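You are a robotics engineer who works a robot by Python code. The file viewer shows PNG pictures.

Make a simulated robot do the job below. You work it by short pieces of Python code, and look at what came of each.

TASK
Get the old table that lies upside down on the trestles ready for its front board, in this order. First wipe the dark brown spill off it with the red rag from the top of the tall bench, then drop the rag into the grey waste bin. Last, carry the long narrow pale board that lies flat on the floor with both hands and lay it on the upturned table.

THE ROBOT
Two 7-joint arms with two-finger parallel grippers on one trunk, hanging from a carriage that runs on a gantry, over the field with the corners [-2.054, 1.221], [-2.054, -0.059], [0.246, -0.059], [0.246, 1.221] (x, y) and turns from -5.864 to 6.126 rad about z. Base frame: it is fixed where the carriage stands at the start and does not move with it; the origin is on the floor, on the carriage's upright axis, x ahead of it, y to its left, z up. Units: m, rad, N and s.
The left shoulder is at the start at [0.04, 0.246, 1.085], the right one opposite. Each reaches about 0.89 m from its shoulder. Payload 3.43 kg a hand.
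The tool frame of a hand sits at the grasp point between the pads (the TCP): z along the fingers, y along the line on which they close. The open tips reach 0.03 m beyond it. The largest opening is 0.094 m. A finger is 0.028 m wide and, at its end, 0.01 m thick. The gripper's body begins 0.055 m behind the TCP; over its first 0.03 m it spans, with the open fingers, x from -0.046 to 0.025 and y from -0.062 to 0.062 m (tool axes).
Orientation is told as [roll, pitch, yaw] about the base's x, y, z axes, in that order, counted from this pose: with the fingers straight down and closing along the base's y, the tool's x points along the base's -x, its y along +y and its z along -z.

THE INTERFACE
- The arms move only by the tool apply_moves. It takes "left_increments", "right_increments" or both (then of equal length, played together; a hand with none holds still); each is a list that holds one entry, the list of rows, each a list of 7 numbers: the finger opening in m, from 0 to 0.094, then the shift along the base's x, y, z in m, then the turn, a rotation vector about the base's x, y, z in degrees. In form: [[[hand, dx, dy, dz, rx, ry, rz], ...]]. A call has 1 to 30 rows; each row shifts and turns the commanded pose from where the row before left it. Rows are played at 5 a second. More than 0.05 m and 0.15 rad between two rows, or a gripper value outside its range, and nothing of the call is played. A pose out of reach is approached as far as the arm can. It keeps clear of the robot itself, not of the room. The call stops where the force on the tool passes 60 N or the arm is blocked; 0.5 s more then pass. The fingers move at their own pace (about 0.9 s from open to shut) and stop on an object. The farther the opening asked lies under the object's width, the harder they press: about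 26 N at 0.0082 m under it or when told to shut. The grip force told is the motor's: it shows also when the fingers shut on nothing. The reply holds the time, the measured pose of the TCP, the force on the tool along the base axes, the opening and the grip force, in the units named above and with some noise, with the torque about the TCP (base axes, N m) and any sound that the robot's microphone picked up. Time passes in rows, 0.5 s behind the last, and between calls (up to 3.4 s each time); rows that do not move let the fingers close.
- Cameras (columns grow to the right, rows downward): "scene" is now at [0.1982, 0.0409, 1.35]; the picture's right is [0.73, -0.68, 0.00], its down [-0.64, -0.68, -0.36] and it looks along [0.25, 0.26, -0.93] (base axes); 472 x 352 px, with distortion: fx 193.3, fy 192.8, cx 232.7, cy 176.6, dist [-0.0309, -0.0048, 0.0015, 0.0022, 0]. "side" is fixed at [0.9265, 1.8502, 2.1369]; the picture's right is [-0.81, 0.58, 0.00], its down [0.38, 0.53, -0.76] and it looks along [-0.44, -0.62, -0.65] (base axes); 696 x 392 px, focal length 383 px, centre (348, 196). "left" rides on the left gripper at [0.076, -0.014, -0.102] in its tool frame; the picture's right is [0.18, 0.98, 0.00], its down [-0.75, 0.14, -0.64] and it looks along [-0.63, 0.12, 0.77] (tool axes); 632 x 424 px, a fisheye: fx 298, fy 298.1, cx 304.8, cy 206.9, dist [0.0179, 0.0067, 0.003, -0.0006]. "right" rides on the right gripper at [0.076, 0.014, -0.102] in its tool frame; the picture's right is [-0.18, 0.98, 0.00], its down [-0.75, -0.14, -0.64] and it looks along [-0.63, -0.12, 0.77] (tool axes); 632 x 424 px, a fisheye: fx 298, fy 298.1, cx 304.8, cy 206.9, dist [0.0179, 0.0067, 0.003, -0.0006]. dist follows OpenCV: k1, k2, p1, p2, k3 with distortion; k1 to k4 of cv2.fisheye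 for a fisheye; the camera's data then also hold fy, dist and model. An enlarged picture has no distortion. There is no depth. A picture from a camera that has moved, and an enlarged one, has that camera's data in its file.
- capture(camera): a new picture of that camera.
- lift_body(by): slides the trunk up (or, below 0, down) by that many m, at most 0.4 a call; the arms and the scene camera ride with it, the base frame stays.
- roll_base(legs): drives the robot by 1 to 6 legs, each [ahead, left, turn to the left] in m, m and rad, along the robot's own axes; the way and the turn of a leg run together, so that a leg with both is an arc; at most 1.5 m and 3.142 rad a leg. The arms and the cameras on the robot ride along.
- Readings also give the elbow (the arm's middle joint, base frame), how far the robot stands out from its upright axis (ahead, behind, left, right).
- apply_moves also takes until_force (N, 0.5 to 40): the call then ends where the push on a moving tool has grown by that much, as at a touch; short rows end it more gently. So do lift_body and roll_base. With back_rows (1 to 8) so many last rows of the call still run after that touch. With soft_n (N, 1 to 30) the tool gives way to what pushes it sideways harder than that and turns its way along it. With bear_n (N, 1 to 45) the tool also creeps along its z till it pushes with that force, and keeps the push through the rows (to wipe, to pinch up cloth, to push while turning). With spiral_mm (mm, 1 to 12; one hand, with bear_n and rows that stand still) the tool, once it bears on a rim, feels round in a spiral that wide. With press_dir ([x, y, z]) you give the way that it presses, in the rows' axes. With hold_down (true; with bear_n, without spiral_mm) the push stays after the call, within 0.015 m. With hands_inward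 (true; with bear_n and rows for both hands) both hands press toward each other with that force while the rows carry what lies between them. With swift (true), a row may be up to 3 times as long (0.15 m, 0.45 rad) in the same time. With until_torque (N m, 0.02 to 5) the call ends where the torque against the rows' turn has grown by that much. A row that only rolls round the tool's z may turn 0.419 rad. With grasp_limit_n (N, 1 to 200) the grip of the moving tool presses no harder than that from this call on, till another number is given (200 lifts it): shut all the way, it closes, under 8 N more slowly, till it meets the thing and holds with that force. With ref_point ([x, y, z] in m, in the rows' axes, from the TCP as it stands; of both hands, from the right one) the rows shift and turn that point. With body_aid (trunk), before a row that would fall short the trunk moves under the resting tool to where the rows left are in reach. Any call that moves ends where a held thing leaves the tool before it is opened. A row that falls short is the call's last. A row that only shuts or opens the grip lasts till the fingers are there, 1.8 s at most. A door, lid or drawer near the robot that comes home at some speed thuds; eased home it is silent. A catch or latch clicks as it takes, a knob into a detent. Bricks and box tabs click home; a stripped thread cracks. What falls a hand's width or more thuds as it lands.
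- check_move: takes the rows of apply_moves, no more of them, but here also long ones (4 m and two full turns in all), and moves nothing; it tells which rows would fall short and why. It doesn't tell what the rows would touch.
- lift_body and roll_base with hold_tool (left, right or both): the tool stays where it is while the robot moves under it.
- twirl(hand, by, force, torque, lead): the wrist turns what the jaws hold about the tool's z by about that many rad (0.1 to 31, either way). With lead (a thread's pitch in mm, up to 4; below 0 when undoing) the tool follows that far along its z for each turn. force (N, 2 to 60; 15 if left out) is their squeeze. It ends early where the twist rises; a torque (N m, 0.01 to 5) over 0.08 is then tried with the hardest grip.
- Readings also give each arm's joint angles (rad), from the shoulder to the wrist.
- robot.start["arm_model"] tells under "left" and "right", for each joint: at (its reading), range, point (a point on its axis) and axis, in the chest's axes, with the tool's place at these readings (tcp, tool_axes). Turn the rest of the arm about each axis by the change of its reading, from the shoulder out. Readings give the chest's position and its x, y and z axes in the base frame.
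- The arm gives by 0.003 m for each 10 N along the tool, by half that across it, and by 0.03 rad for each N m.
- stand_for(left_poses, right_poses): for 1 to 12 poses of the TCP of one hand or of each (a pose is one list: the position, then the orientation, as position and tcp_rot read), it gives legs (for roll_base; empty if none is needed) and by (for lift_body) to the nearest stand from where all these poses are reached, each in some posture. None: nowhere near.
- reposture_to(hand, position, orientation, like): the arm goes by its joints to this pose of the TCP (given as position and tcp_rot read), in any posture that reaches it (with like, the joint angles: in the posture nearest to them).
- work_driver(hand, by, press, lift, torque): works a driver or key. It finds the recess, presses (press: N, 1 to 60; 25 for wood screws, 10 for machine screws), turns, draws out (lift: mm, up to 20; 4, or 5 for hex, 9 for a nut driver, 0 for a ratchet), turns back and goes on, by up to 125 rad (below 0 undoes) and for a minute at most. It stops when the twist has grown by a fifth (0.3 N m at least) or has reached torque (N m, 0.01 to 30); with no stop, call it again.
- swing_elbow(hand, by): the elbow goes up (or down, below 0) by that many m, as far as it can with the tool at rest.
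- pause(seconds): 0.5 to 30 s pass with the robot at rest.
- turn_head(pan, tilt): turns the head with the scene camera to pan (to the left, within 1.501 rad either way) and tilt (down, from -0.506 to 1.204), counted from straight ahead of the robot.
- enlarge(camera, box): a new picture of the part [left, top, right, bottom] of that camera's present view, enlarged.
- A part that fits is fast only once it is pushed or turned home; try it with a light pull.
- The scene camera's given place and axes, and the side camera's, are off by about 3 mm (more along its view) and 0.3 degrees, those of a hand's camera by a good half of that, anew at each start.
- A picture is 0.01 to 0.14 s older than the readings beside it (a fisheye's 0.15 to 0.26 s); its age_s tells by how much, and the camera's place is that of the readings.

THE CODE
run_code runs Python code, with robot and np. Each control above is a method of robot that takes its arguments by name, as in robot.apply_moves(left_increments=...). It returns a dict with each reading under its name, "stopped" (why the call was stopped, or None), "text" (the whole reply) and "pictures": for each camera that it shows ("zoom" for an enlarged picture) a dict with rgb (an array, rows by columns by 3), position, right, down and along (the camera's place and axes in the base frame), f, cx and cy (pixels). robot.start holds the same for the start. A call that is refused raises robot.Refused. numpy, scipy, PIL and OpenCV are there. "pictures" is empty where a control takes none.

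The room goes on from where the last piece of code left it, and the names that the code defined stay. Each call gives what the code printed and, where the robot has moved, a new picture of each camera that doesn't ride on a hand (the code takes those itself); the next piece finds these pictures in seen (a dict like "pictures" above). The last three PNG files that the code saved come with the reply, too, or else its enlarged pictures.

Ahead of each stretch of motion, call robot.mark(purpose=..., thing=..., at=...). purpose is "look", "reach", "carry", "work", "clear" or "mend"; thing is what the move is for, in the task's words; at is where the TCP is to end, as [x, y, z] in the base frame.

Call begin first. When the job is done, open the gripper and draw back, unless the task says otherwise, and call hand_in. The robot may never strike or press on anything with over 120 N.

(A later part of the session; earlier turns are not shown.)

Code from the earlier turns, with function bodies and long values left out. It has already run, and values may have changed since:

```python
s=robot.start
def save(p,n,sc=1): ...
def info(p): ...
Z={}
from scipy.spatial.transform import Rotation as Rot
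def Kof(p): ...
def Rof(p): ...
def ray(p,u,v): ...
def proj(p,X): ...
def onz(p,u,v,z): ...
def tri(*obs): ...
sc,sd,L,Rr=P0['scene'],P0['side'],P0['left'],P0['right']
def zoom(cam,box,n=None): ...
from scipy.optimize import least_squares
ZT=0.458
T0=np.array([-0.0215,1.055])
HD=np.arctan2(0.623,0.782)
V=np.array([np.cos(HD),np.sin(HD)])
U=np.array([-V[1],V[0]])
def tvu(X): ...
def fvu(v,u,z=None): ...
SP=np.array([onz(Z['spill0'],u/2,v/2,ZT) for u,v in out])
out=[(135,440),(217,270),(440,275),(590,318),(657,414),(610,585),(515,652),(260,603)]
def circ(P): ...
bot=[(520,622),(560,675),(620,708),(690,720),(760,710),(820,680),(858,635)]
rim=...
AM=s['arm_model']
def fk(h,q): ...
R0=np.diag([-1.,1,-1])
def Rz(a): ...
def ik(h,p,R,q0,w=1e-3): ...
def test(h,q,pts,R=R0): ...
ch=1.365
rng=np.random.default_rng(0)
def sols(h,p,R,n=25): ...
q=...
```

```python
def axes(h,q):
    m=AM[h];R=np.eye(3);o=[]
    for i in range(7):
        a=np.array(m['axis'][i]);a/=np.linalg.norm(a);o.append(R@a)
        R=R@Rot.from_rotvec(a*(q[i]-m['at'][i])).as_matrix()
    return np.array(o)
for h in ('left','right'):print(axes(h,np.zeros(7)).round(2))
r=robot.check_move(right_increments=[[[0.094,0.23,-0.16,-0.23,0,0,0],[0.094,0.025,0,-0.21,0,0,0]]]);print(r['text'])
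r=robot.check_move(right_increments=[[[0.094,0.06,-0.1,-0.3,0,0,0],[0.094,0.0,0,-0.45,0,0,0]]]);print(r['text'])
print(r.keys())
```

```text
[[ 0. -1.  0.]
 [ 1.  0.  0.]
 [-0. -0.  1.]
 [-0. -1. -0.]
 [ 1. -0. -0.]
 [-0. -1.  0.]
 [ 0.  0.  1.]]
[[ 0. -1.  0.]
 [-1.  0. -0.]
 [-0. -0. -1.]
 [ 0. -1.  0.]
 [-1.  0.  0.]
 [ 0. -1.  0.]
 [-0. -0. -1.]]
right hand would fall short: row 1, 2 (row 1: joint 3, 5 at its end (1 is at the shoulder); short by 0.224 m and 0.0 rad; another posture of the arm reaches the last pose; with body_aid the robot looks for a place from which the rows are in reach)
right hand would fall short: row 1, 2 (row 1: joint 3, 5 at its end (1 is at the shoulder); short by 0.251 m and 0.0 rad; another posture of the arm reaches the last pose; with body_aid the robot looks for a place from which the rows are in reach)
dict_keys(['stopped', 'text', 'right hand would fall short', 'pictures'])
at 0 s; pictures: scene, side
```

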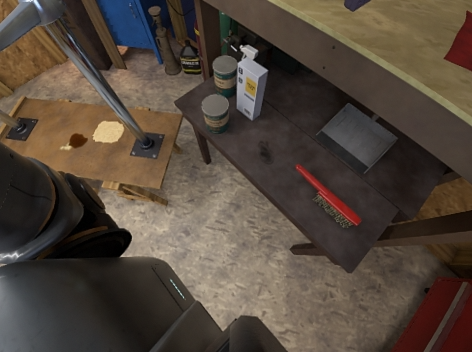

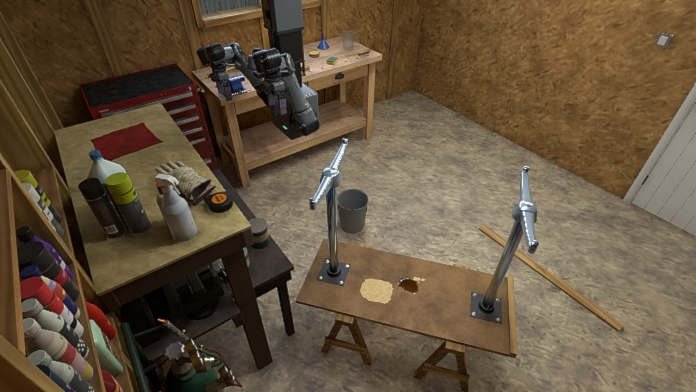

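```python
R90=Rz(np.pi/2)@R0
ch=1.375;bx=0.235
qB,e=ik('right',np.array([0.875-bx,-0.103,1.22-ch]),R90,np.array([1.95,-0.03,-2.3,0.95,-0.99,0.81,1.06]));print(qB,e)
q0=np.array(s['right_joint angles'])
for t in np.linspace(0,1,9):
    p,R,pts=fk('right',q0+(qB-q0)*t);o=np.array([bx,0,ch]);print((p+o).round(2),R[:,2].round(2),(pts[3]+o).round(2),(pts[5]+o).round(2))
q=test('right',qB,[[0.875-bx,-0.103,1.14-ch],[0.64,-0.103,1.25-ch],[0.62,-0.11,1.36-ch],[0.55,-0.15,1.40-ch],[0.48,-0.17,1.40-ch],[0.48,-0.2,-0.2],[0.48,-0.2,-0.55],[0.38,-0.26,-0.6],[0.42,-0.3,-0.62]],R90)
```

```text
[ 2.0696 -0.0421 -2.4577  0.9554 -1.0771  0.9117  1.0015] 6.432935586198072e-06
[0.62 0.05 1.59] [-0. -0. -1.] [ 0.46 -0.2   1.66] [0.62 0.05 1.78]
[0.64 0.07 1.56] [-0.19  0.1  -0.98] [ 0.48 -0.2   1.65] [0.68 0.05 1.75]
[0.68 0.09 1.53] [-0.29  0.23 -0.93] [ 0.49 -0.21  1.63] [0.73 0.04 1.71]
[0.72 0.1  1.5 ] [-0.31  0.35 -0.88] [ 0.51 -0.21  1.61] [0.78 0.03 1.66]
[0.77 0.09 1.45] [-0.25  0.44 -0.86] [ 0.53 -0.21  1.6 ] [0.82 0.01 1.61]
[0.82 0.07 1.39] [-0.15  0.45 -0.88] [ 0.55 -0.21  1.58] [ 0.85 -0.02  1.56]
[0.86 0.03 1.33] [-0.06  0.37 -0.93] [ 0.56 -0.21  1.56] [ 0.87 -0.04  1.51]
[ 0.88 -0.03  1.27] [ 0.    0.22 -0.98] [ 0.57 -0.21  1.54] [ 0.88 -0.07  1.46]
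[ 0.87 -0.1   1.22] [ 0.  0. -1.] [ 0.58 -0.21  1.52] [ 0.87 -0.1   1.41]
[ 0.64  -0.103 -0.235] [ 1.94 -0.01 -2.42  0.98 -1.01  0.76  1.05] 0.0 elbow [ 0.36 -0.22  0.1 ]
[ 0.64  -0.103 -0.125] [ 2.13 -0.07 -2.52  0.95 -1.05  1.    1.01] 0.0 elbow [ 0.34 -0.2   0.16]
[ 0.62  -0.11  -0.015] [ 2.24 -0.15 -2.57  0.77 -1.4   1.21  0.66] 0.0037 elbow [ 0.32 -0.18  0.19]
[ 0.55  -0.15   0.025] [ 2.51  0.11 -2.44  1.27 -1.28  1.09  0.88] 0.0 elbow [ 0.26 -0.26  0.26]
[ 0.48  -0.17   0.025] [ 2.58  0.35 -2.22  1.59 -1.4   0.92  1.  ] 0.0 elbow [ 0.23 -0.34  0.27]
[ 0.48 -0.2  -0.2 ] [ 2.11  0.61 -2.1   1.86 -1.25  0.36  1.2 ] 0.0 elbow [ 0.3  -0.42  0.14]
[ 0.48 -0.2  -0.55] [ 1.3   0.45 -2.11  1.33 -0.88 -0.09  0.92] 0.0 elbow [ 0.34 -0.37 -0.1 ]
[ 0.38 -0.26 -0.6 ] [ 1.04  0.73 -1.92  1.53 -0.83 -0.36  0.74] 0.0 elbow [ 0.27 -0.45 -0.15]
[ 0.42 -0.3  -0.62] [ 0.92  0.72 -1.72  1.3  -0.86 -0.31  0.5 ] 0.0 elbow [ 0.26 -0.45 -0.17]
at 0 s; pictures: none, as the robot has not moved
```

```python
def st(r,hs=('left','right')):
    global last
    last=r
    print('t',r.get('clock'),'stopped',r['stopped'],'base',r['robot x, y, heading'],'chest',r['chest position'])
    for h in hs: print(' ',h,r[h+'_position'],r[h+'_tcp_rot'],'F',r[h+'_ft_force'],'T',r[h+'_ft_torque'],'gap',r[h+'_finger_gap'],r[h+'_grip_force'],'q',r[h+'_joint angles'],'el',r[h+'_elbow'])
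    return r
robot.mark(purpose='reach',thing='red rag',at=[0.875,-0.103,1.142])
st(robot.lift_body(by=0.29),['right'])
st(robot.roll_base(legs=[[0.235,0,0]]),['right'])
st(robot.turn_head(pan=-0.1,tilt=1.1),[])
r=st(robot.reposture_to(hand='right',position=[0.875,-0.103,1.22],orientation=[0,0,np.pi/2+0.12],like=[float(x) for x in qB]),['right'])
print(r['text'][:300])
c=robot.capture(camera='right')['pictures']['right'];save(c,'r.png',2)
```

```text
t 3.9 stopped None base [-0.0021, 0.0022, 0.003] chest [-0.0002, 0.0002, 1.3768]
  right [0.3882, 0.0545, 1.5881] [0.001, 0.001, -0.001] F [0.3, 0.5, 0.8] T [-0.01, -0.01, -0.02] gap 0.094 0.1 q [2.632, -0.052, -2.183, 1.005, 1.082, 2.007, -1.199] el [0.2207, -0.2041, 1.66]
t 5.8 stopped None base [0.2327, 0.0004, 0.001] chest [0.2347, -0.0002, 1.3751]
  right [0.6222, 0.0528, 1.5891] [0.001, 0.001, -0.001] F [-0.4, 0.8, 0.8] T [0.0, -0.01, -0.02] gap 0.094 0.0 q [2.63, -0.051, -2.18, 1.004, 1.077, 2.011, -1.203] el [0.4559, -0.2028, 1.6626]
t 7.4 stopped None base [0.2321, -0.0003, 0.003] chest [0.2351, 0.0008, 1.3759]
t 10.7 stopped None base [0.2321, -0.0003, 0.003] chest [0.2351, 0.0008, 1.3756]
  right [0.8762, -0.1029, 1.2185] [0.0, -0.001, 1.688] F [-0.1, 0.0, 0.0] T [0.02, -0.05, 0.0] gap 0.094 0.0 q [2.075, -0.047, -2.482, 0.96, -1.045, 0.93, 0.906] el [0.5827, -0.2102, 1.5174]
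clock: 10.7
left_position: [0.5305, 0.45, 1.6609]
left_tcp_rot: [0.0, 0.0, 0.0]
left_ft_force: [-0.6, 0.4, 0.0]
left_ft_torque: [0.0, -0.03, -0.02]
left_finger_gap: 0.094
left_grip_force: 0.0
left_joint angles: [2.953, -0.236, 2.19, 1.318, -0.738, 2.009, 1.513]
left_elbow: [0.3583, 0.1927, 1.7005]
r
at 11 s; pictures: scene, side, r.png
```

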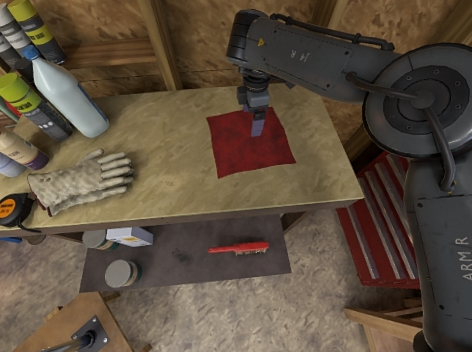

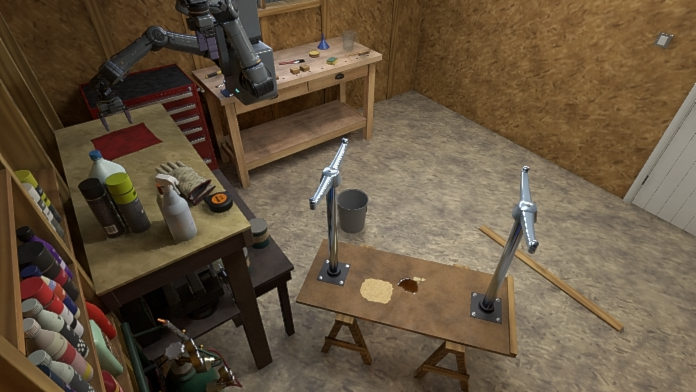

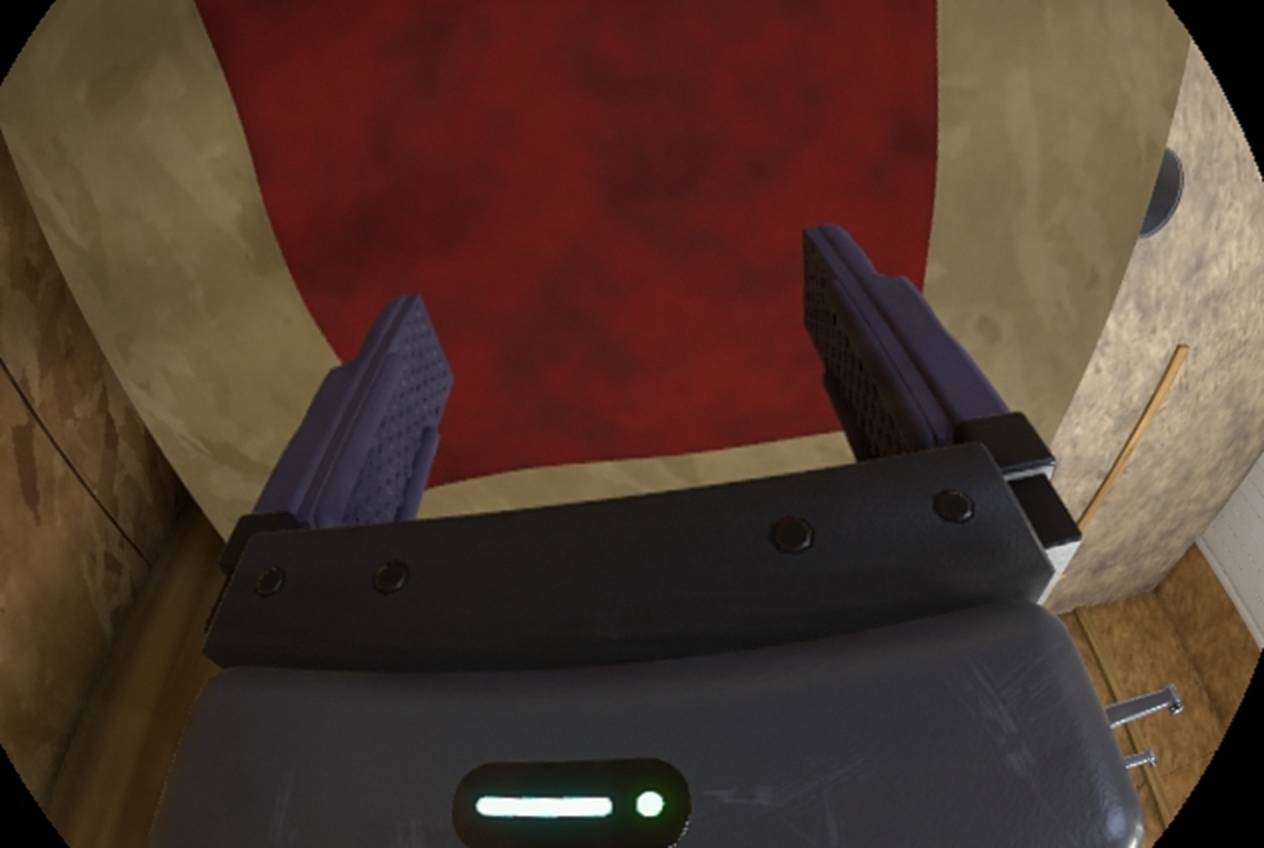

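```python
S1=seen['scene'];C1=c
p=zoom('scene',[190,90,320,187],'rag1')
```

```text
at 11 s; pictures: rag1.png
```

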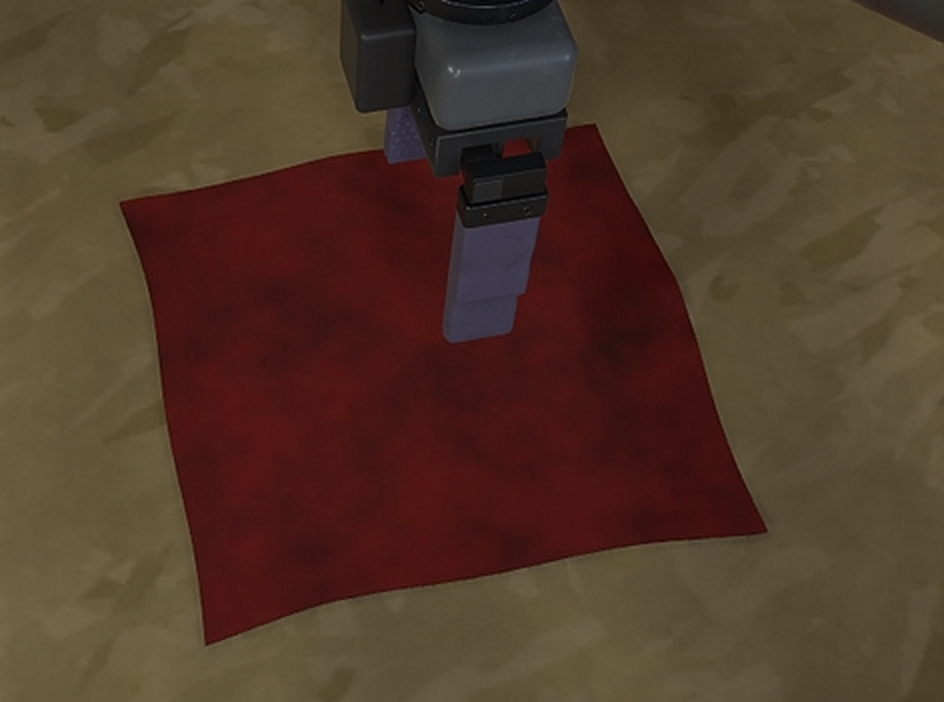

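```python
for a,b in [((205,645),(425,153)),((767,531),(360,89)),((596,124),(184,147))]:
    print(tri((Z['rag1'],a[0]/2,a[1]/2),(Z['rag'],*b)))
print(tri((Z['rag1'],205/2,645/2),(Z['rag'],425,153),(sc,1333/3,176/3)))
print(tri((Z['rag1'],120/2,203/2),(sc,1402/3,34/3)))
from scipy.interpolate import PchipInterpolator
def rows(p0,pts,g,step=0.04,rot=(0,0,0),n=None,ease=True):
    """smooth path from p0 through pts; rot = total rotation vector in deg; g const or (g0,g1)"""
    P=np.vstack([p0]+list(pts)).astype(float);d=np.r_[0,np.cumsum(np.linalg.norm(np.diff(P,axis=0),axis=1)+1e-9)]
    f=PchipInterpolator(d,P);ss=np.linspace(0,d[-1],400);Q=f(ss);a=np.r_[0,np.cumsum(np.linalg.norm(np.diff(Q,axis=0),axis=1)+1e-12)]
    k=1.25 if ease else 1
    if n is None: n=int(max(1,np.ceil(k*a[-1]/step),np.ceil(k*np.linalg.norm(rot)/7.5)))
    t=np.linspace(0,1,n+1)
    if ease: t=0.5*t+0.5*(3*t**2-2*t**3)
    X=f(np.interp(t*a[-1],a,ss));G=np.linspace(*(g if np.ndim(g) else (g,g)),n+1)[1:]
    return [[float(G[i]),*map(float,X[i+1]-X[i]),*map(float,np.array(rot)*(t[i+1]-t[i]))] for i in range(n)]
def still(g,n): return [[g,0,0,0,0,0,0] for _ in range(n)]
```

```text
(array([0.7287, 0.0125, 1.1084]), array([0.0021, 0.0021]))
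(array([ 0.7606, -0.246 ,  1.1081]), array([0.0019, 0.0019]))
(array([ 1.0226, -0.2191,  1.107 ]), array([0.0025, 0.0025]))
(array([0.7287, 0.012 , 1.1084]), array([0.0023, 0.002 , 0.0007]))
(array([0.9853, 0.0392, 1.1098]), array([0.0009, 0.0009]))
at 11 s; pictures: none, as the robot has not moved
```

```python
robot.mark(purpose='reach',thing='red rag',at=[0.875,-0.103,1.137])
st(robot.apply_moves(right_increments=[rows([0.875,-0.103,1.22],[[0.875,-0.103,1.143]],0.094,step=0.03)]),['right'])
r=st(robot.apply_moves(right_increments=[still(0.094,4)+still(0.0,6)],bear_n=6),['right'])
print(r['text'][-500:])
save(robot.capture(camera='right')['pictures']['right'],'r.png',2)
p=zoom('scene',[190,90,320,187],'rag2')
p=zoom('side',[70,95,190,165],'rag3')
```

```text
t 12.0 stopped None base [0.2321, -0.0003, 0.003] chest [0.2351, 0.0008, 1.3756]
  right [0.8752, -0.1045, 1.1447] [0.0, -0.001, 1.69] F [0.4, 0.4, -0.2] T [-0.02, 0.03, -0.03] gap 0.094 0.0 q [1.885, 0.009, -2.295, 0.904, -1.168, 0.684, 0.803] el [0.6016, -0.2233, 1.4598]
t 16.3 stopped None base [0.2321, -0.0003, 0.003] chest [0.2354, 0.0007, 1.3756]
  right [0.8752, -0.1036, 1.1419] [-0.006, -0.001, 1.694] F [0.3, 0.3, 5.8] T [-0.06, 0.01, 0.0] gap 0.0033 25.9 q [1.881, 0.014, -2.288, 0.911, -1.166, 0.67, 0.803] el [0.6027, -0.224, 1.4601]
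ht_finger_gap: 0.0033
right_grip_force: 25.9
right_joint angles: [1.881, 0.014, -2.288, 0.911, -1.166, 0.67, 0.803]
right_elbow: [0.6027, -0.224, 1.4601]
right joints allow a turn about the tool's z of: [2.443, -4.014]
trunk travel left (down, up): [-0.768, 0.013]
robot x, y, heading: [0.2321, -0.0003, 0.003]
stands out: [0.694, 0.094, 0.512, 0.318]
chest position: [0.2354, 0.0007, 1.3756]
chest axes: [[1.0, 0.0, 0.0004], [0.0, 1.0, -0.0001], [-0.0004, 0.0001, 1.0]]
head pan, tilt: [-0.101, 1.1]
at 16 s; pictures: scene, side, r.png, rag2.png, rag3.png
```

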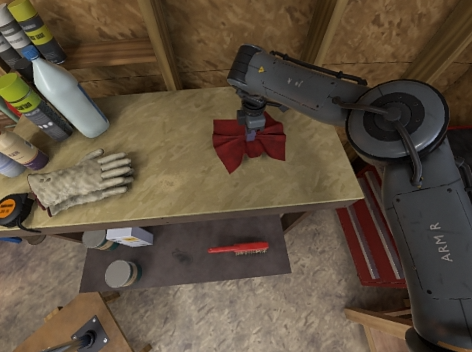

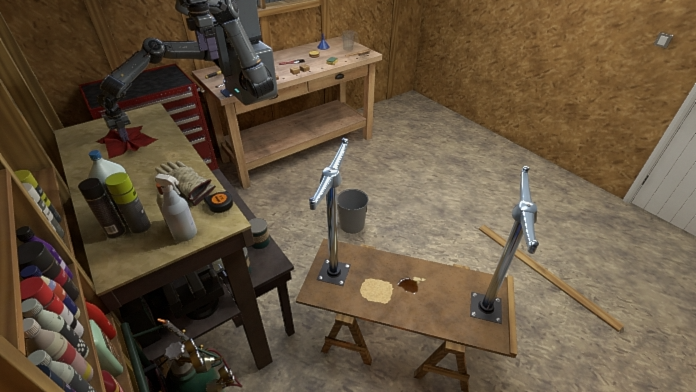

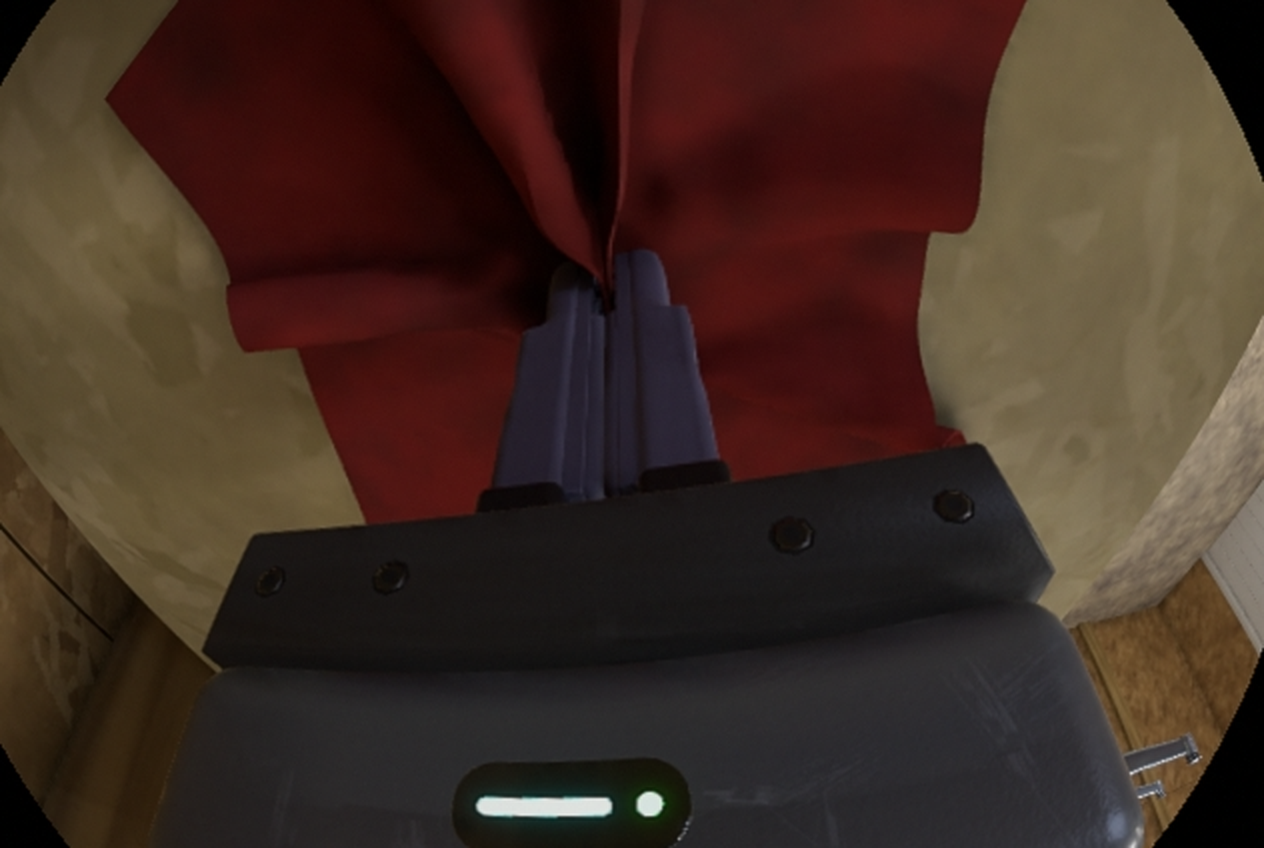

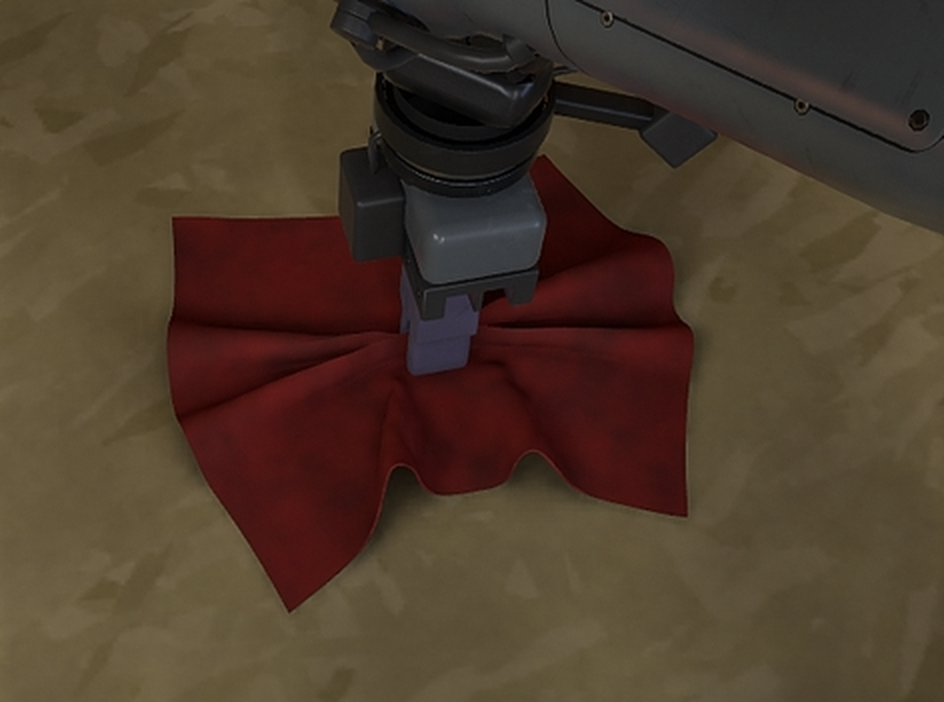

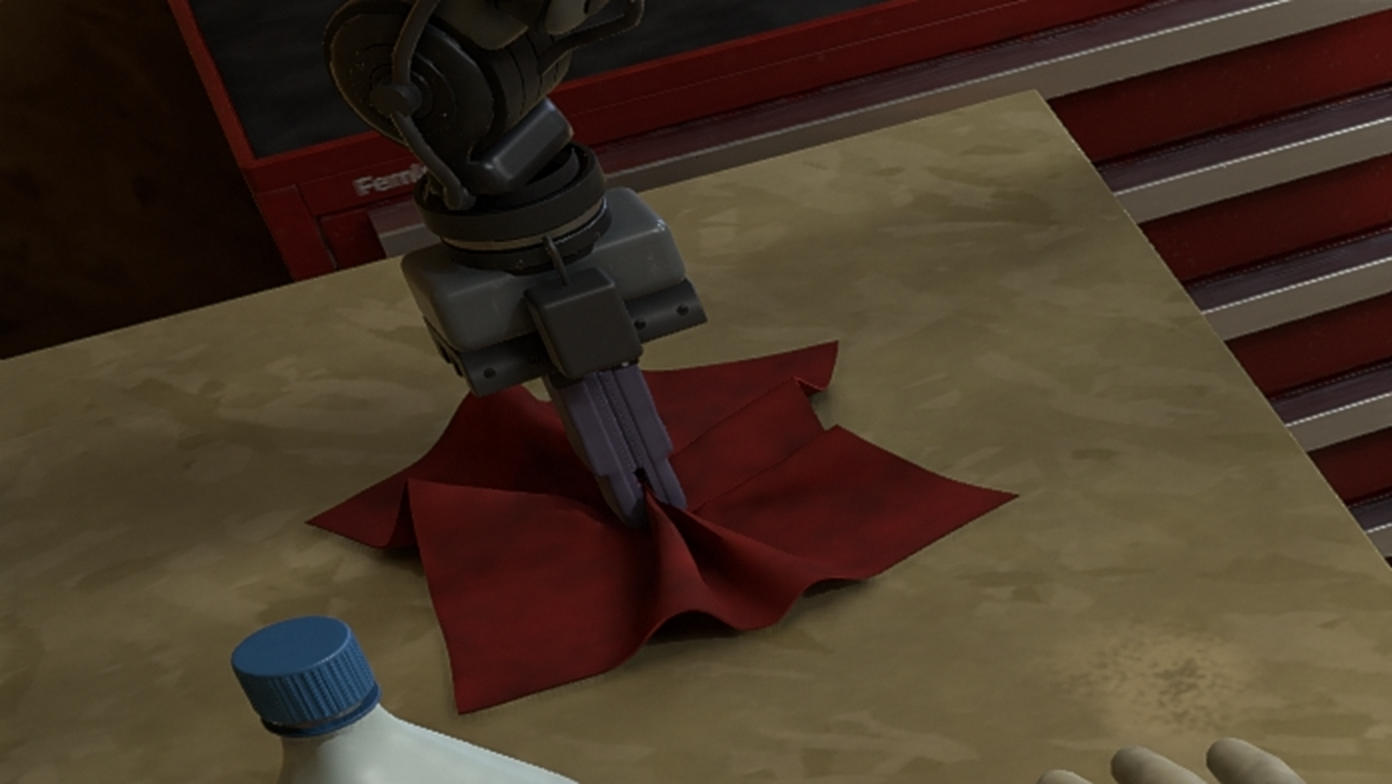

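```python
rw=rows(last['right_position'],[[0.865,-0.105,1.25],[0.80,-0.13,1.36],[0.70,-0.18,1.40]],0.0,step=0.042,rot=(0,0,-np.degrees(0.12)))
ck=robot.check_move(right_increments=[rw])['text'];print(ck)
if 'would fall short' not in ck or 'none' in ck.lower() or 'no row' in ck.lower():
    robot.mark(purpose='carry',thing='red rag',at=[0.70,-0.18,1.40])
    st(robot.apply_moves(right_increments=[rw]),['right'])
    p=zoom('side',[70,20,270,165],'rag4')
```

```text
every row is in reach
t 19.0 stopped None base [0.2321, -0.0003, 0.003] chest [0.2353, 0.0002, 1.3742]
  right [0.6984, -0.1791, 1.3958] [-0.002, 0.0, 1.577] F [0.3, -0.7, -0.2] T [0.0, 0.01, 0.04] gap 0.0033 26.0 q [2.649, 0.396, -2.264, 1.7, -1.321, 0.927, 1.061] el [0.4454, -0.3513, 1.6503]
at 19 s; pictures: scene, side, rag4.png
```

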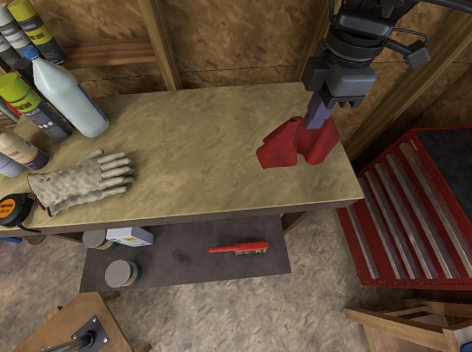

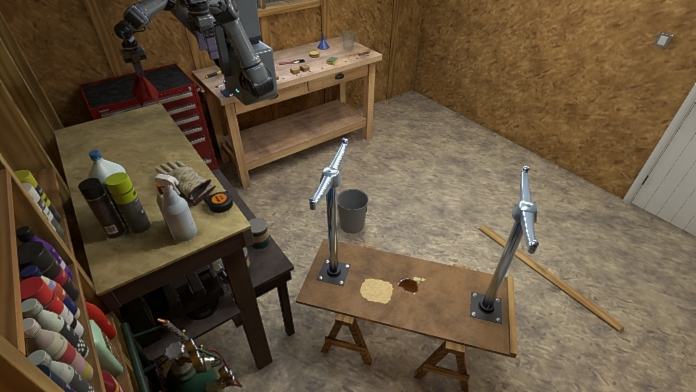

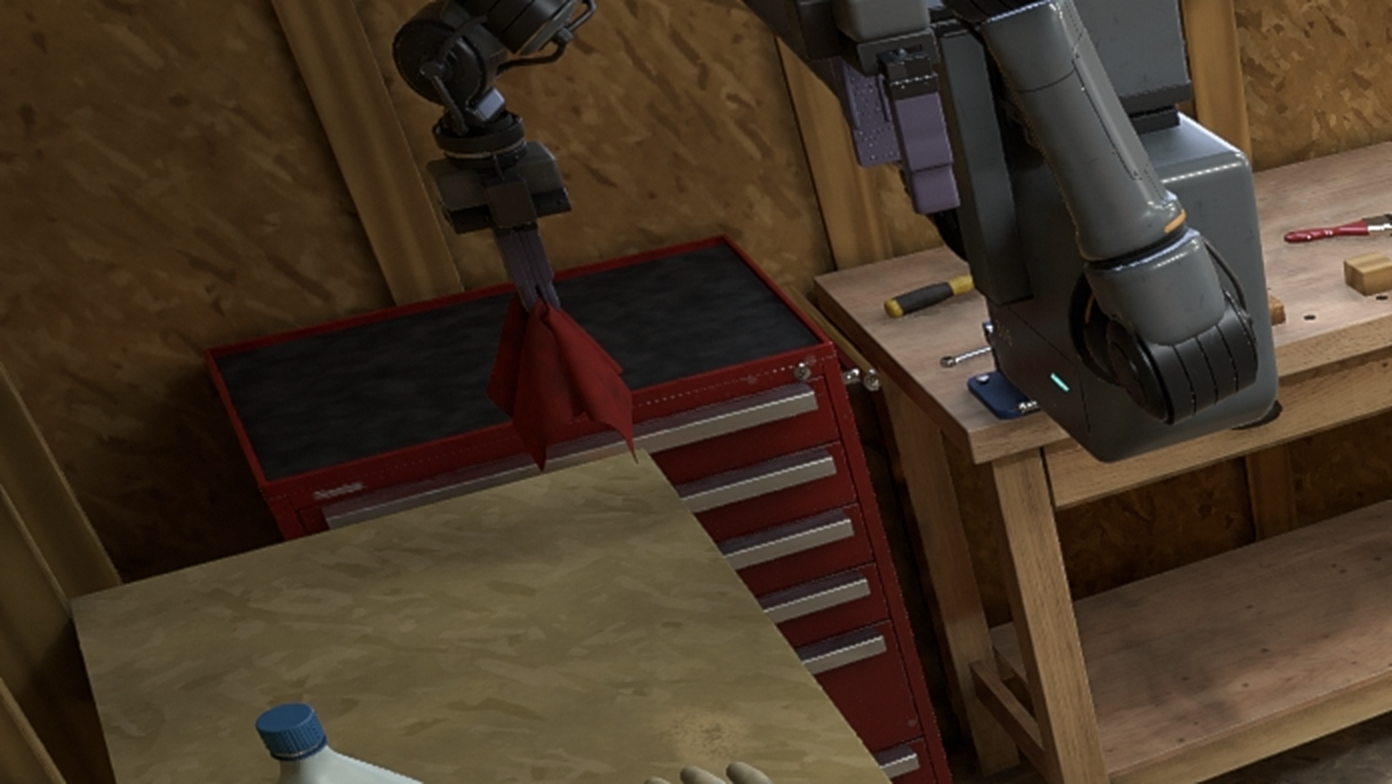

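```python
def R2(a): return np.array([[np.cos(a),-np.sin(a)],[np.sin(a),np.cos(a)]])
def Vm(t): return np.eye(2) if abs(t)<1e-6 else np.array([[np.sin(t),-(1-np.cos(t))],[1-np.cos(t),np.sin(t)]])/t
def leg(a,b):
    t=b[2]-a[2];d=np.linalg.solve(Vm(t),R2(-a[2])@(np.array(b[:2])-np.array(a[:2])));return [float(d[0]),float(d[1]),float(t)]
def along(a,l,s_): return np.r_[np.array(a[:2])+R2(a[2])@Vm(l[2]*s_)@(np.array(l[:2])*s_),a[2]+l[2]*s_]
b0=np.array([*last['chest position'][:2],0.0])
b1=np.r_[fvu(-0.84,-0.13),HD];b2=np.r_[fvu(-0.54,0.23),HD]
l1,l2=leg(b0,b1),leg(b1,b2);print(b1,b2,l1,l2)
mind=9
for a,l in ((b0,l1),(b1,l2)):
    for s_ in np.linspace(0,1,11):
        b=along(a,l,s_);h=b[:2]+R2(b[2])@[0.465,-0.18];w=tvu(h)[0];d=np.hypot(w[0]-np.clip(w[0],-0.235,0.235),w[1]+0.4);mind=min(mind,d)
print('rag to foot',mind)
assert mind>0.11
robot.mark(purpose='carry',thing='red rag',at=[float(x) for x in fvu(-0.075,0.05,1.02)])
st(robot.roll_base(legs=[l1,l2]))
print(tvu(last['chest position']),tvu(last['right_position']),last['chest axes'])
```

```text
[-0.5975  0.4299  0.6727] [-0.5872  0.8984  0.6727] [-0.6566089531459751, 0.6934960709305138, 0.672710329581881] [0.2999999999999999, 0.36, 0.0]
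rag to foot 0.0907170728303777
Traceback (most recent call last):
  File "code16", line 15, in <module>
    assert mind>0.11
           ^^^^^^^^^
AssertionError
at 19 s; pictures: none, as the robot has not moved
```

```python
b1=np.r_[fvu(-0.88,-0.08),HD]
l1,l2=leg(b0,b1),leg(b1,b2);print(b1,b2,l1,l2)
mind=9
for a,l in ((b0,l1),(b1,l2)):
    for s_ in np.linspace(0,1,21):
        b=along(a,l,s_);h=b[:2]+R2(b[2])@[0.465,-0.18];w=tvu(h)[0];d=np.hypot(w[0]-np.clip(w[0],-0.235,0.235),w[1]+0.4);mind=min(mind,d)
print('rag to foot',mind)
assert mind>0.11
robot.mark(purpose='carry',thing='red rag',at=[float(x) for x in fvu(-0.075,0.05,1.02)])
st(robot.roll_base(legs=[l1,l2]))
print(tvu(last['chest position']),tvu(last['right_position']),last['chest axes'])
```

```text
[-0.6599  0.4441  0.6727] [-0.5872  0.8984  0.6727] [-0.7119067461189388, 0.7281419077556469, 0.672710329581881] [0.33999999999999997, 0.30999999999999994, 0.0]
rag to foot 0.10145957468581127
Traceback (most recent call last):
  File "code17", line 9, in <module>
    assert mind>0.11
           ^^^^^^^^^
AssertionError
at 19 s; pictures: none, as the robot has not moved
```

```python
best=None
for v in np.arange(-0.8,-1.0,-0.02):
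  for u in np.arange(-0.3,0.05,0.02):
    b1=np.r_[fvu(v,u),HD];l1,l2=leg(b0,b1),leg(b1,b2);mind=9
    for a,l in ((b0,l1),(b1,l2)):
        for s_ in np.linspace(0,1,31):
            b=along(a,l,s_);h=b[:2]+R2(b[2])@[0.465,-0.18];w=tvu(h)[0];mind=min(mind,np.hypot(w[0]-np.clip(w[0],-0.235,0.235),w[1]+0.4))
    Ln=np.hypot(*l1[:2])+np.hypot(*l2[:2])
    if mind>0.13 and (best is None or Ln<best[0]): best=(Ln,v,u,mind,l1,l2)
print(best)
robot.mark(purpose='carry',thing='red rag',at=[float(x) for x in fvu(-0.075,0.05,1.02)])
st(robot.roll_base(legs=list(best[4:])))
print(tvu(last['chest position']),tvu(last['right_position']),last['chest axes'])
```

```text
(np.float64(1.4336514853701967), np.float64(-0.8600000000000001), np.float64(-0.21999999999999992), np.float64(0.1303946999604578), [-0.6455770056814988, 0.6001888894845079, 0.672710329581881], [0.31999999999999995, 0.4499999999999999, 0.0])
t 27.0 stopped None base [-0.5937, 0.8958, 0.671] chest [-0.5937, 0.8954, 1.3743]
  left [-0.6408, 1.4315, 1.6619] [0.0, 0.0, 0.673] F [1.0, -0.2, 0.3] T [-0.02, -0.01, -0.01] gap 0.094 0.0 q [2.951, -0.236, 2.19, 1.316, -0.737, 2.011, 1.513] el [-0.6173, 1.1206, 1.7031]
  right [-0.119, 1.0433, 1.3966] [-0.002, -0.001, 2.246] F [0.0, -0.8, -0.3] T [-0.01, 0.03, -0.04] gap 0.0033 25.8 q [2.648, 0.396, -2.264, 1.698, -1.321, 0.927, 1.063] el [-0.2078, 0.747, 1.6497]
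[[-0.547   0.2317]] [[-0.0835  0.0516]] [[0.7823, 0.6229, 0.0], [-0.6229, 0.7823, 0.0], [0.0, 0.0, 1.0]]
at 27 s; pictures: scene, side
```

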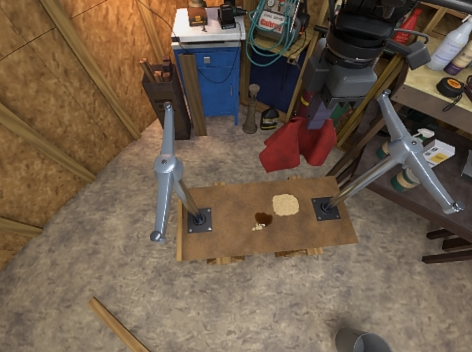

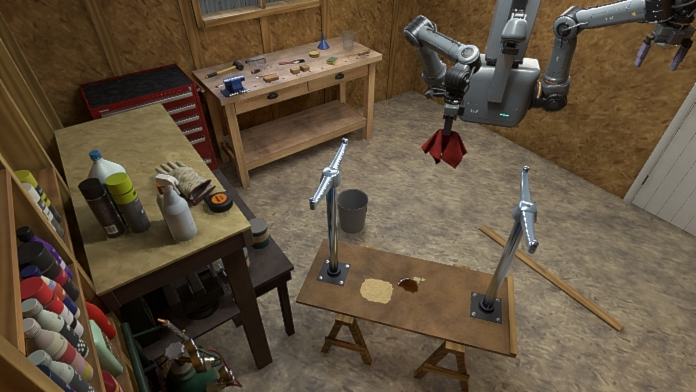

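```python
S2=seen['scene']
zoom('scene',[165,150,375,307],'t2');zoom('scene',[235,185,315,245],'sp2');save(S2,'sc.png',3)
```

```text
at 31 s; pictures: t2.png, sp2.png, sc.png
```

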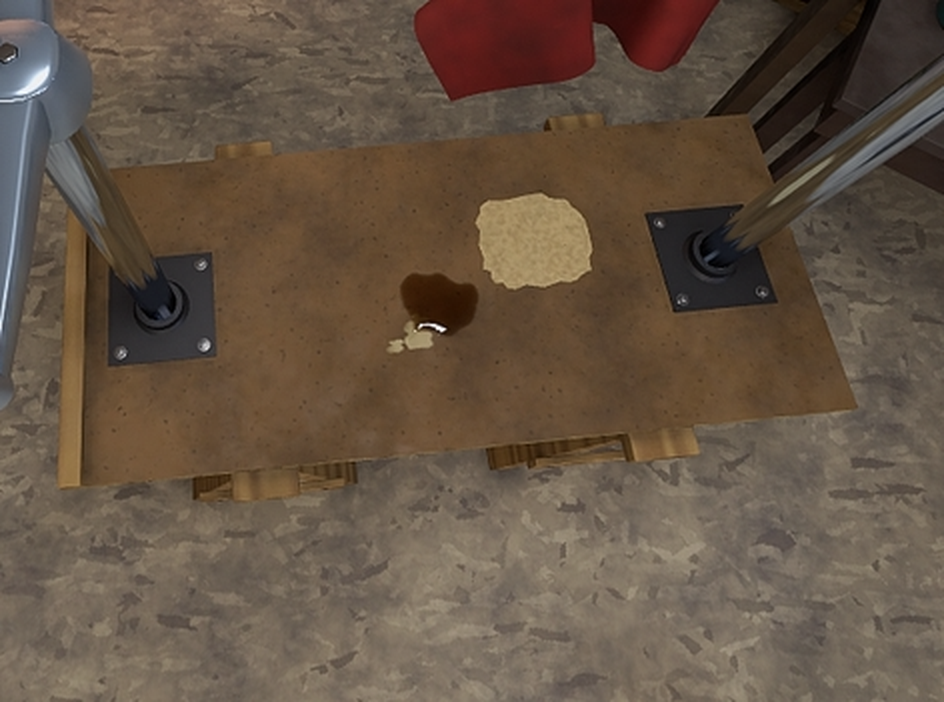

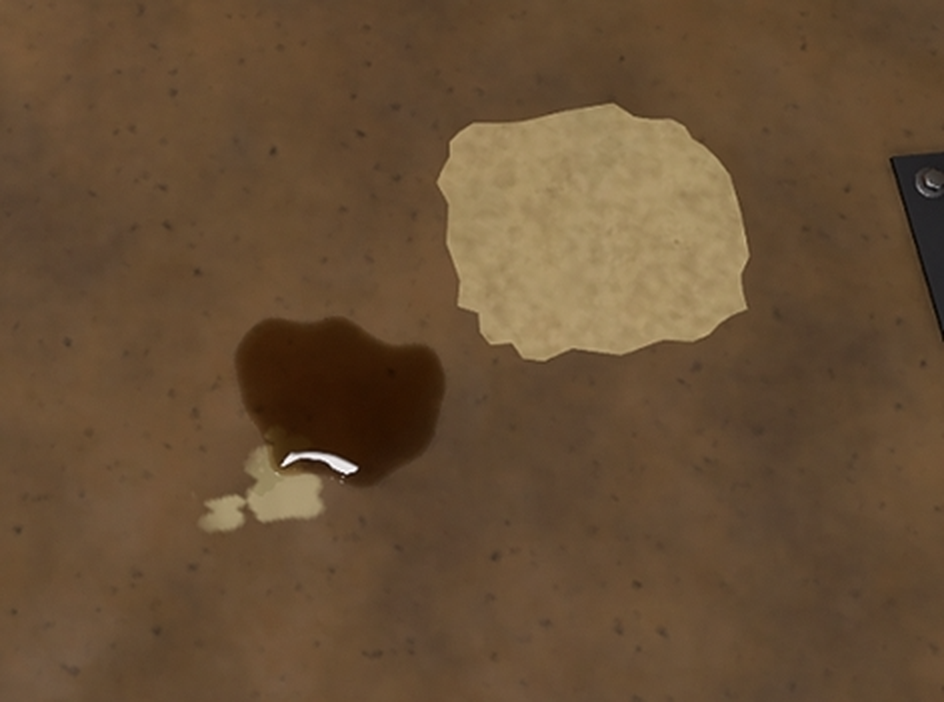

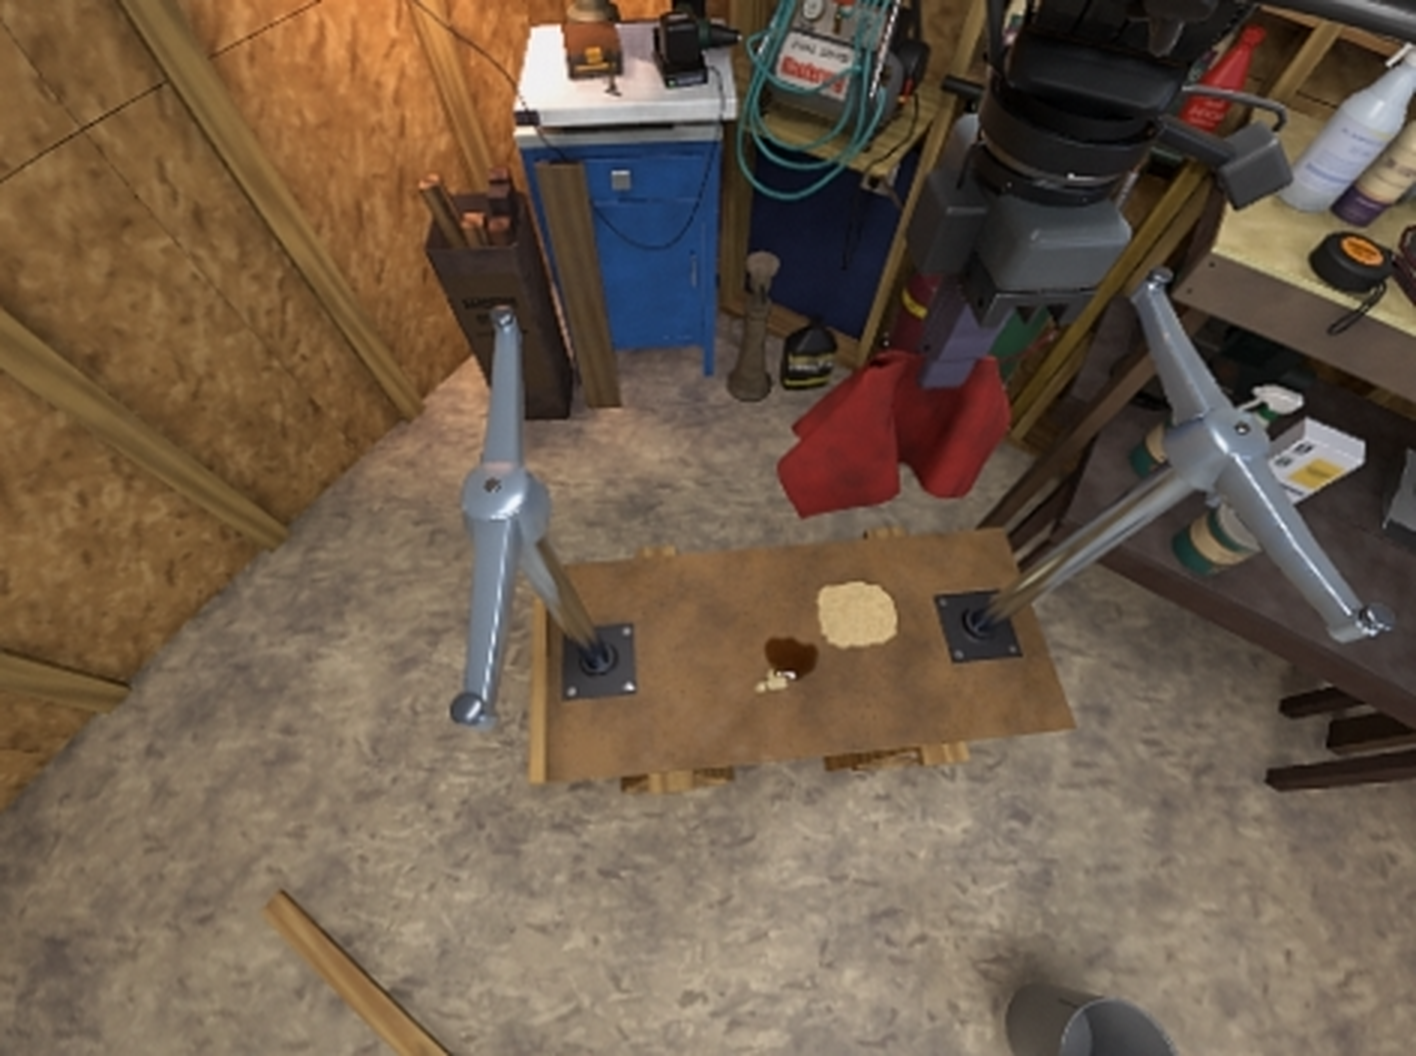

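```python
def show(n,o): X,e=o;print(n,X,tvu(X)[0],e)
t2=Z['t2'];tb=Z['table']
show('A',tri((t2,856/2,408/2),(tb,152,43)))
show('B',tri((t2,749/2,114/2),(tb,88,185)))
show('patch tip',tri((Z['sp2'],458/2,306/2),(Z['spill0'],657/2,414/2)))
show('patch tip2',tri((Z['sp2'],747/2,309/2),(Z['spill0'],217/2,270/2)))
show('plate1',tri((t2,672/2,312/2),(tb,213,98)))
show('plate2',tri((t2,216/2,356/2),(tb,488,164)))
show('batten near inner',tri((t2,79/2,486/2),(Z['board'],229,197)))
show('batten near outer',tri((t2,59/2,488/2),(Z['board'],245,200)))
show('foot2 near',tri((S2,466/3,709/3),(sd,1052/2,336/2)))
show('foot1 near',tri((S2,1379/3,616/3),(sd,690/2,281/2)))
show('board end',tri((S2,281/3,891/3),(Z['board'],148,66)))
out=[(235,355),(265,318),(340,317),(385,345),(432,347),(445,385),(428,445),(365,487),(283,470),(245,410)]
print(tvu(np.array([onz(Z['sp2'],u/2,v/2,ZT) for u,v in out])))
```

```text
A [0.129  0.4885 0.4519] [-0.2353 -0.5368] [0.0011 0.0011]
B [0.4832 0.767  0.4544] [ 0.2153 -0.5397] [0.0047 0.0047]
patch tip [0.027  1.0043 0.4577] [ 0.0064 -0.0698] [0.0006 0.0006]
patch tip2 [0.1108 0.8711 0.4575] [-0.0111 -0.2262] [0.0008 0.0008]
plate1 [0.1137 0.747  0.4677] [-0.0862 -0.3251] [0.004 0.004]
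plate2 [-0.2864  1.2591  0.4608] [-0.08    0.3247] [0.0005 0.0005]
batten near inner [-0.5154  1.3075  0.4773] [-0.2289  0.5053] [0.0007 0.0007]
batten near outer [-0.532   1.3288  0.4782] [-0.2287  0.5323] [0.0011 0.0011]
foot2 near [-0.4473  1.2273  1.1726] [-0.2257  0.4001] [0.0011 0.0011]
foot1 near [0.048  0.5984 1.1685] [-0.2302 -0.4004] [0.001 0.001]
board end [-0.5202  1.2392  0.9104] [-0.2752  0.4548] [0.2152 0.2152]
[[-0.0084  0.0548]
 [ 0.0102  0.0355]
 [ 0.0066 -0.0052]
 [-0.0112 -0.0268]
 [-0.0148 -0.0519]
 [-0.036  -0.0548]
 [-0.0668 -0.0396]
 [-0.0852 -0.0024]
 [-0.0721  0.0391]
 [-0.0386  0.0541]]
at 31 s; pictures: none, as the robot has not moved
```

```python
tgt=fvu(-0.075,0.07,0.515)
robot.mark(purpose='carry',thing='red rag',at=[float(x) for x in tgt])
st(robot.lift_body(by=-0.37),['right'])
rw=rows(last['right_position'],[fvu(-0.06,0.06,0.85),fvu(-0.075,0.07,0.66)],0.0,step=0.048)
rw+=[[0.,0,0,-d,0,0,0] for d in (0.025,0.025,0.022,0.02,0.018,0.015,0.012,0.008)]
ck=robot.check_move(right_increments=[rw])['text'];print(len(rw),ck)
if 'every row' in ck:
    st(robot.apply_moves(right_increments=[rw]),['right'])
    print(tvu(last['right_position']),tvu(last['right_elbow']))
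    zoom('side',[350,230,490,310],'w0');save(robot.capture(camera='right')['pictures']['right'],'r.png',2)
```

```text
t 36.6 stopped None base [-0.5937, 0.8962, 0.671] chest [-0.5939, 0.8961, 1.006]
  right [-0.1185, 1.0429, 1.0262] [-0.002, -0.001, 2.246] F [-0.1, 0.2, 0.2] T [-0.01, 0.0, -0.02] gap 0.0033 26.6 q [2.648, 0.396, -2.262, 1.698, -1.323, 0.927, 1.061] el [-0.2091, 0.7475, 1.2785]
18 every row is in reach
t 40.7 stopped None base [-0.5937, 0.8962, 0.671] chest [-0.5943, 0.8945, 1.0033]
  right [-0.1242, 1.0623, 0.514] [-0.002, -0.001, 2.246] F [-0.4, -0.5, 0.0] T [0.0, -0.01, -0.04] gap 0.0033 26.0 q [1.466, 0.415, -2.162, 1.52, -0.93, -0.068, 1.108] el [-0.0917, 0.8364, 0.9504]
[[-0.0758  0.0697]] [[-0.1911 -0.1272]]
at 41 s; pictures: scene, side, w0.png, r.png
```

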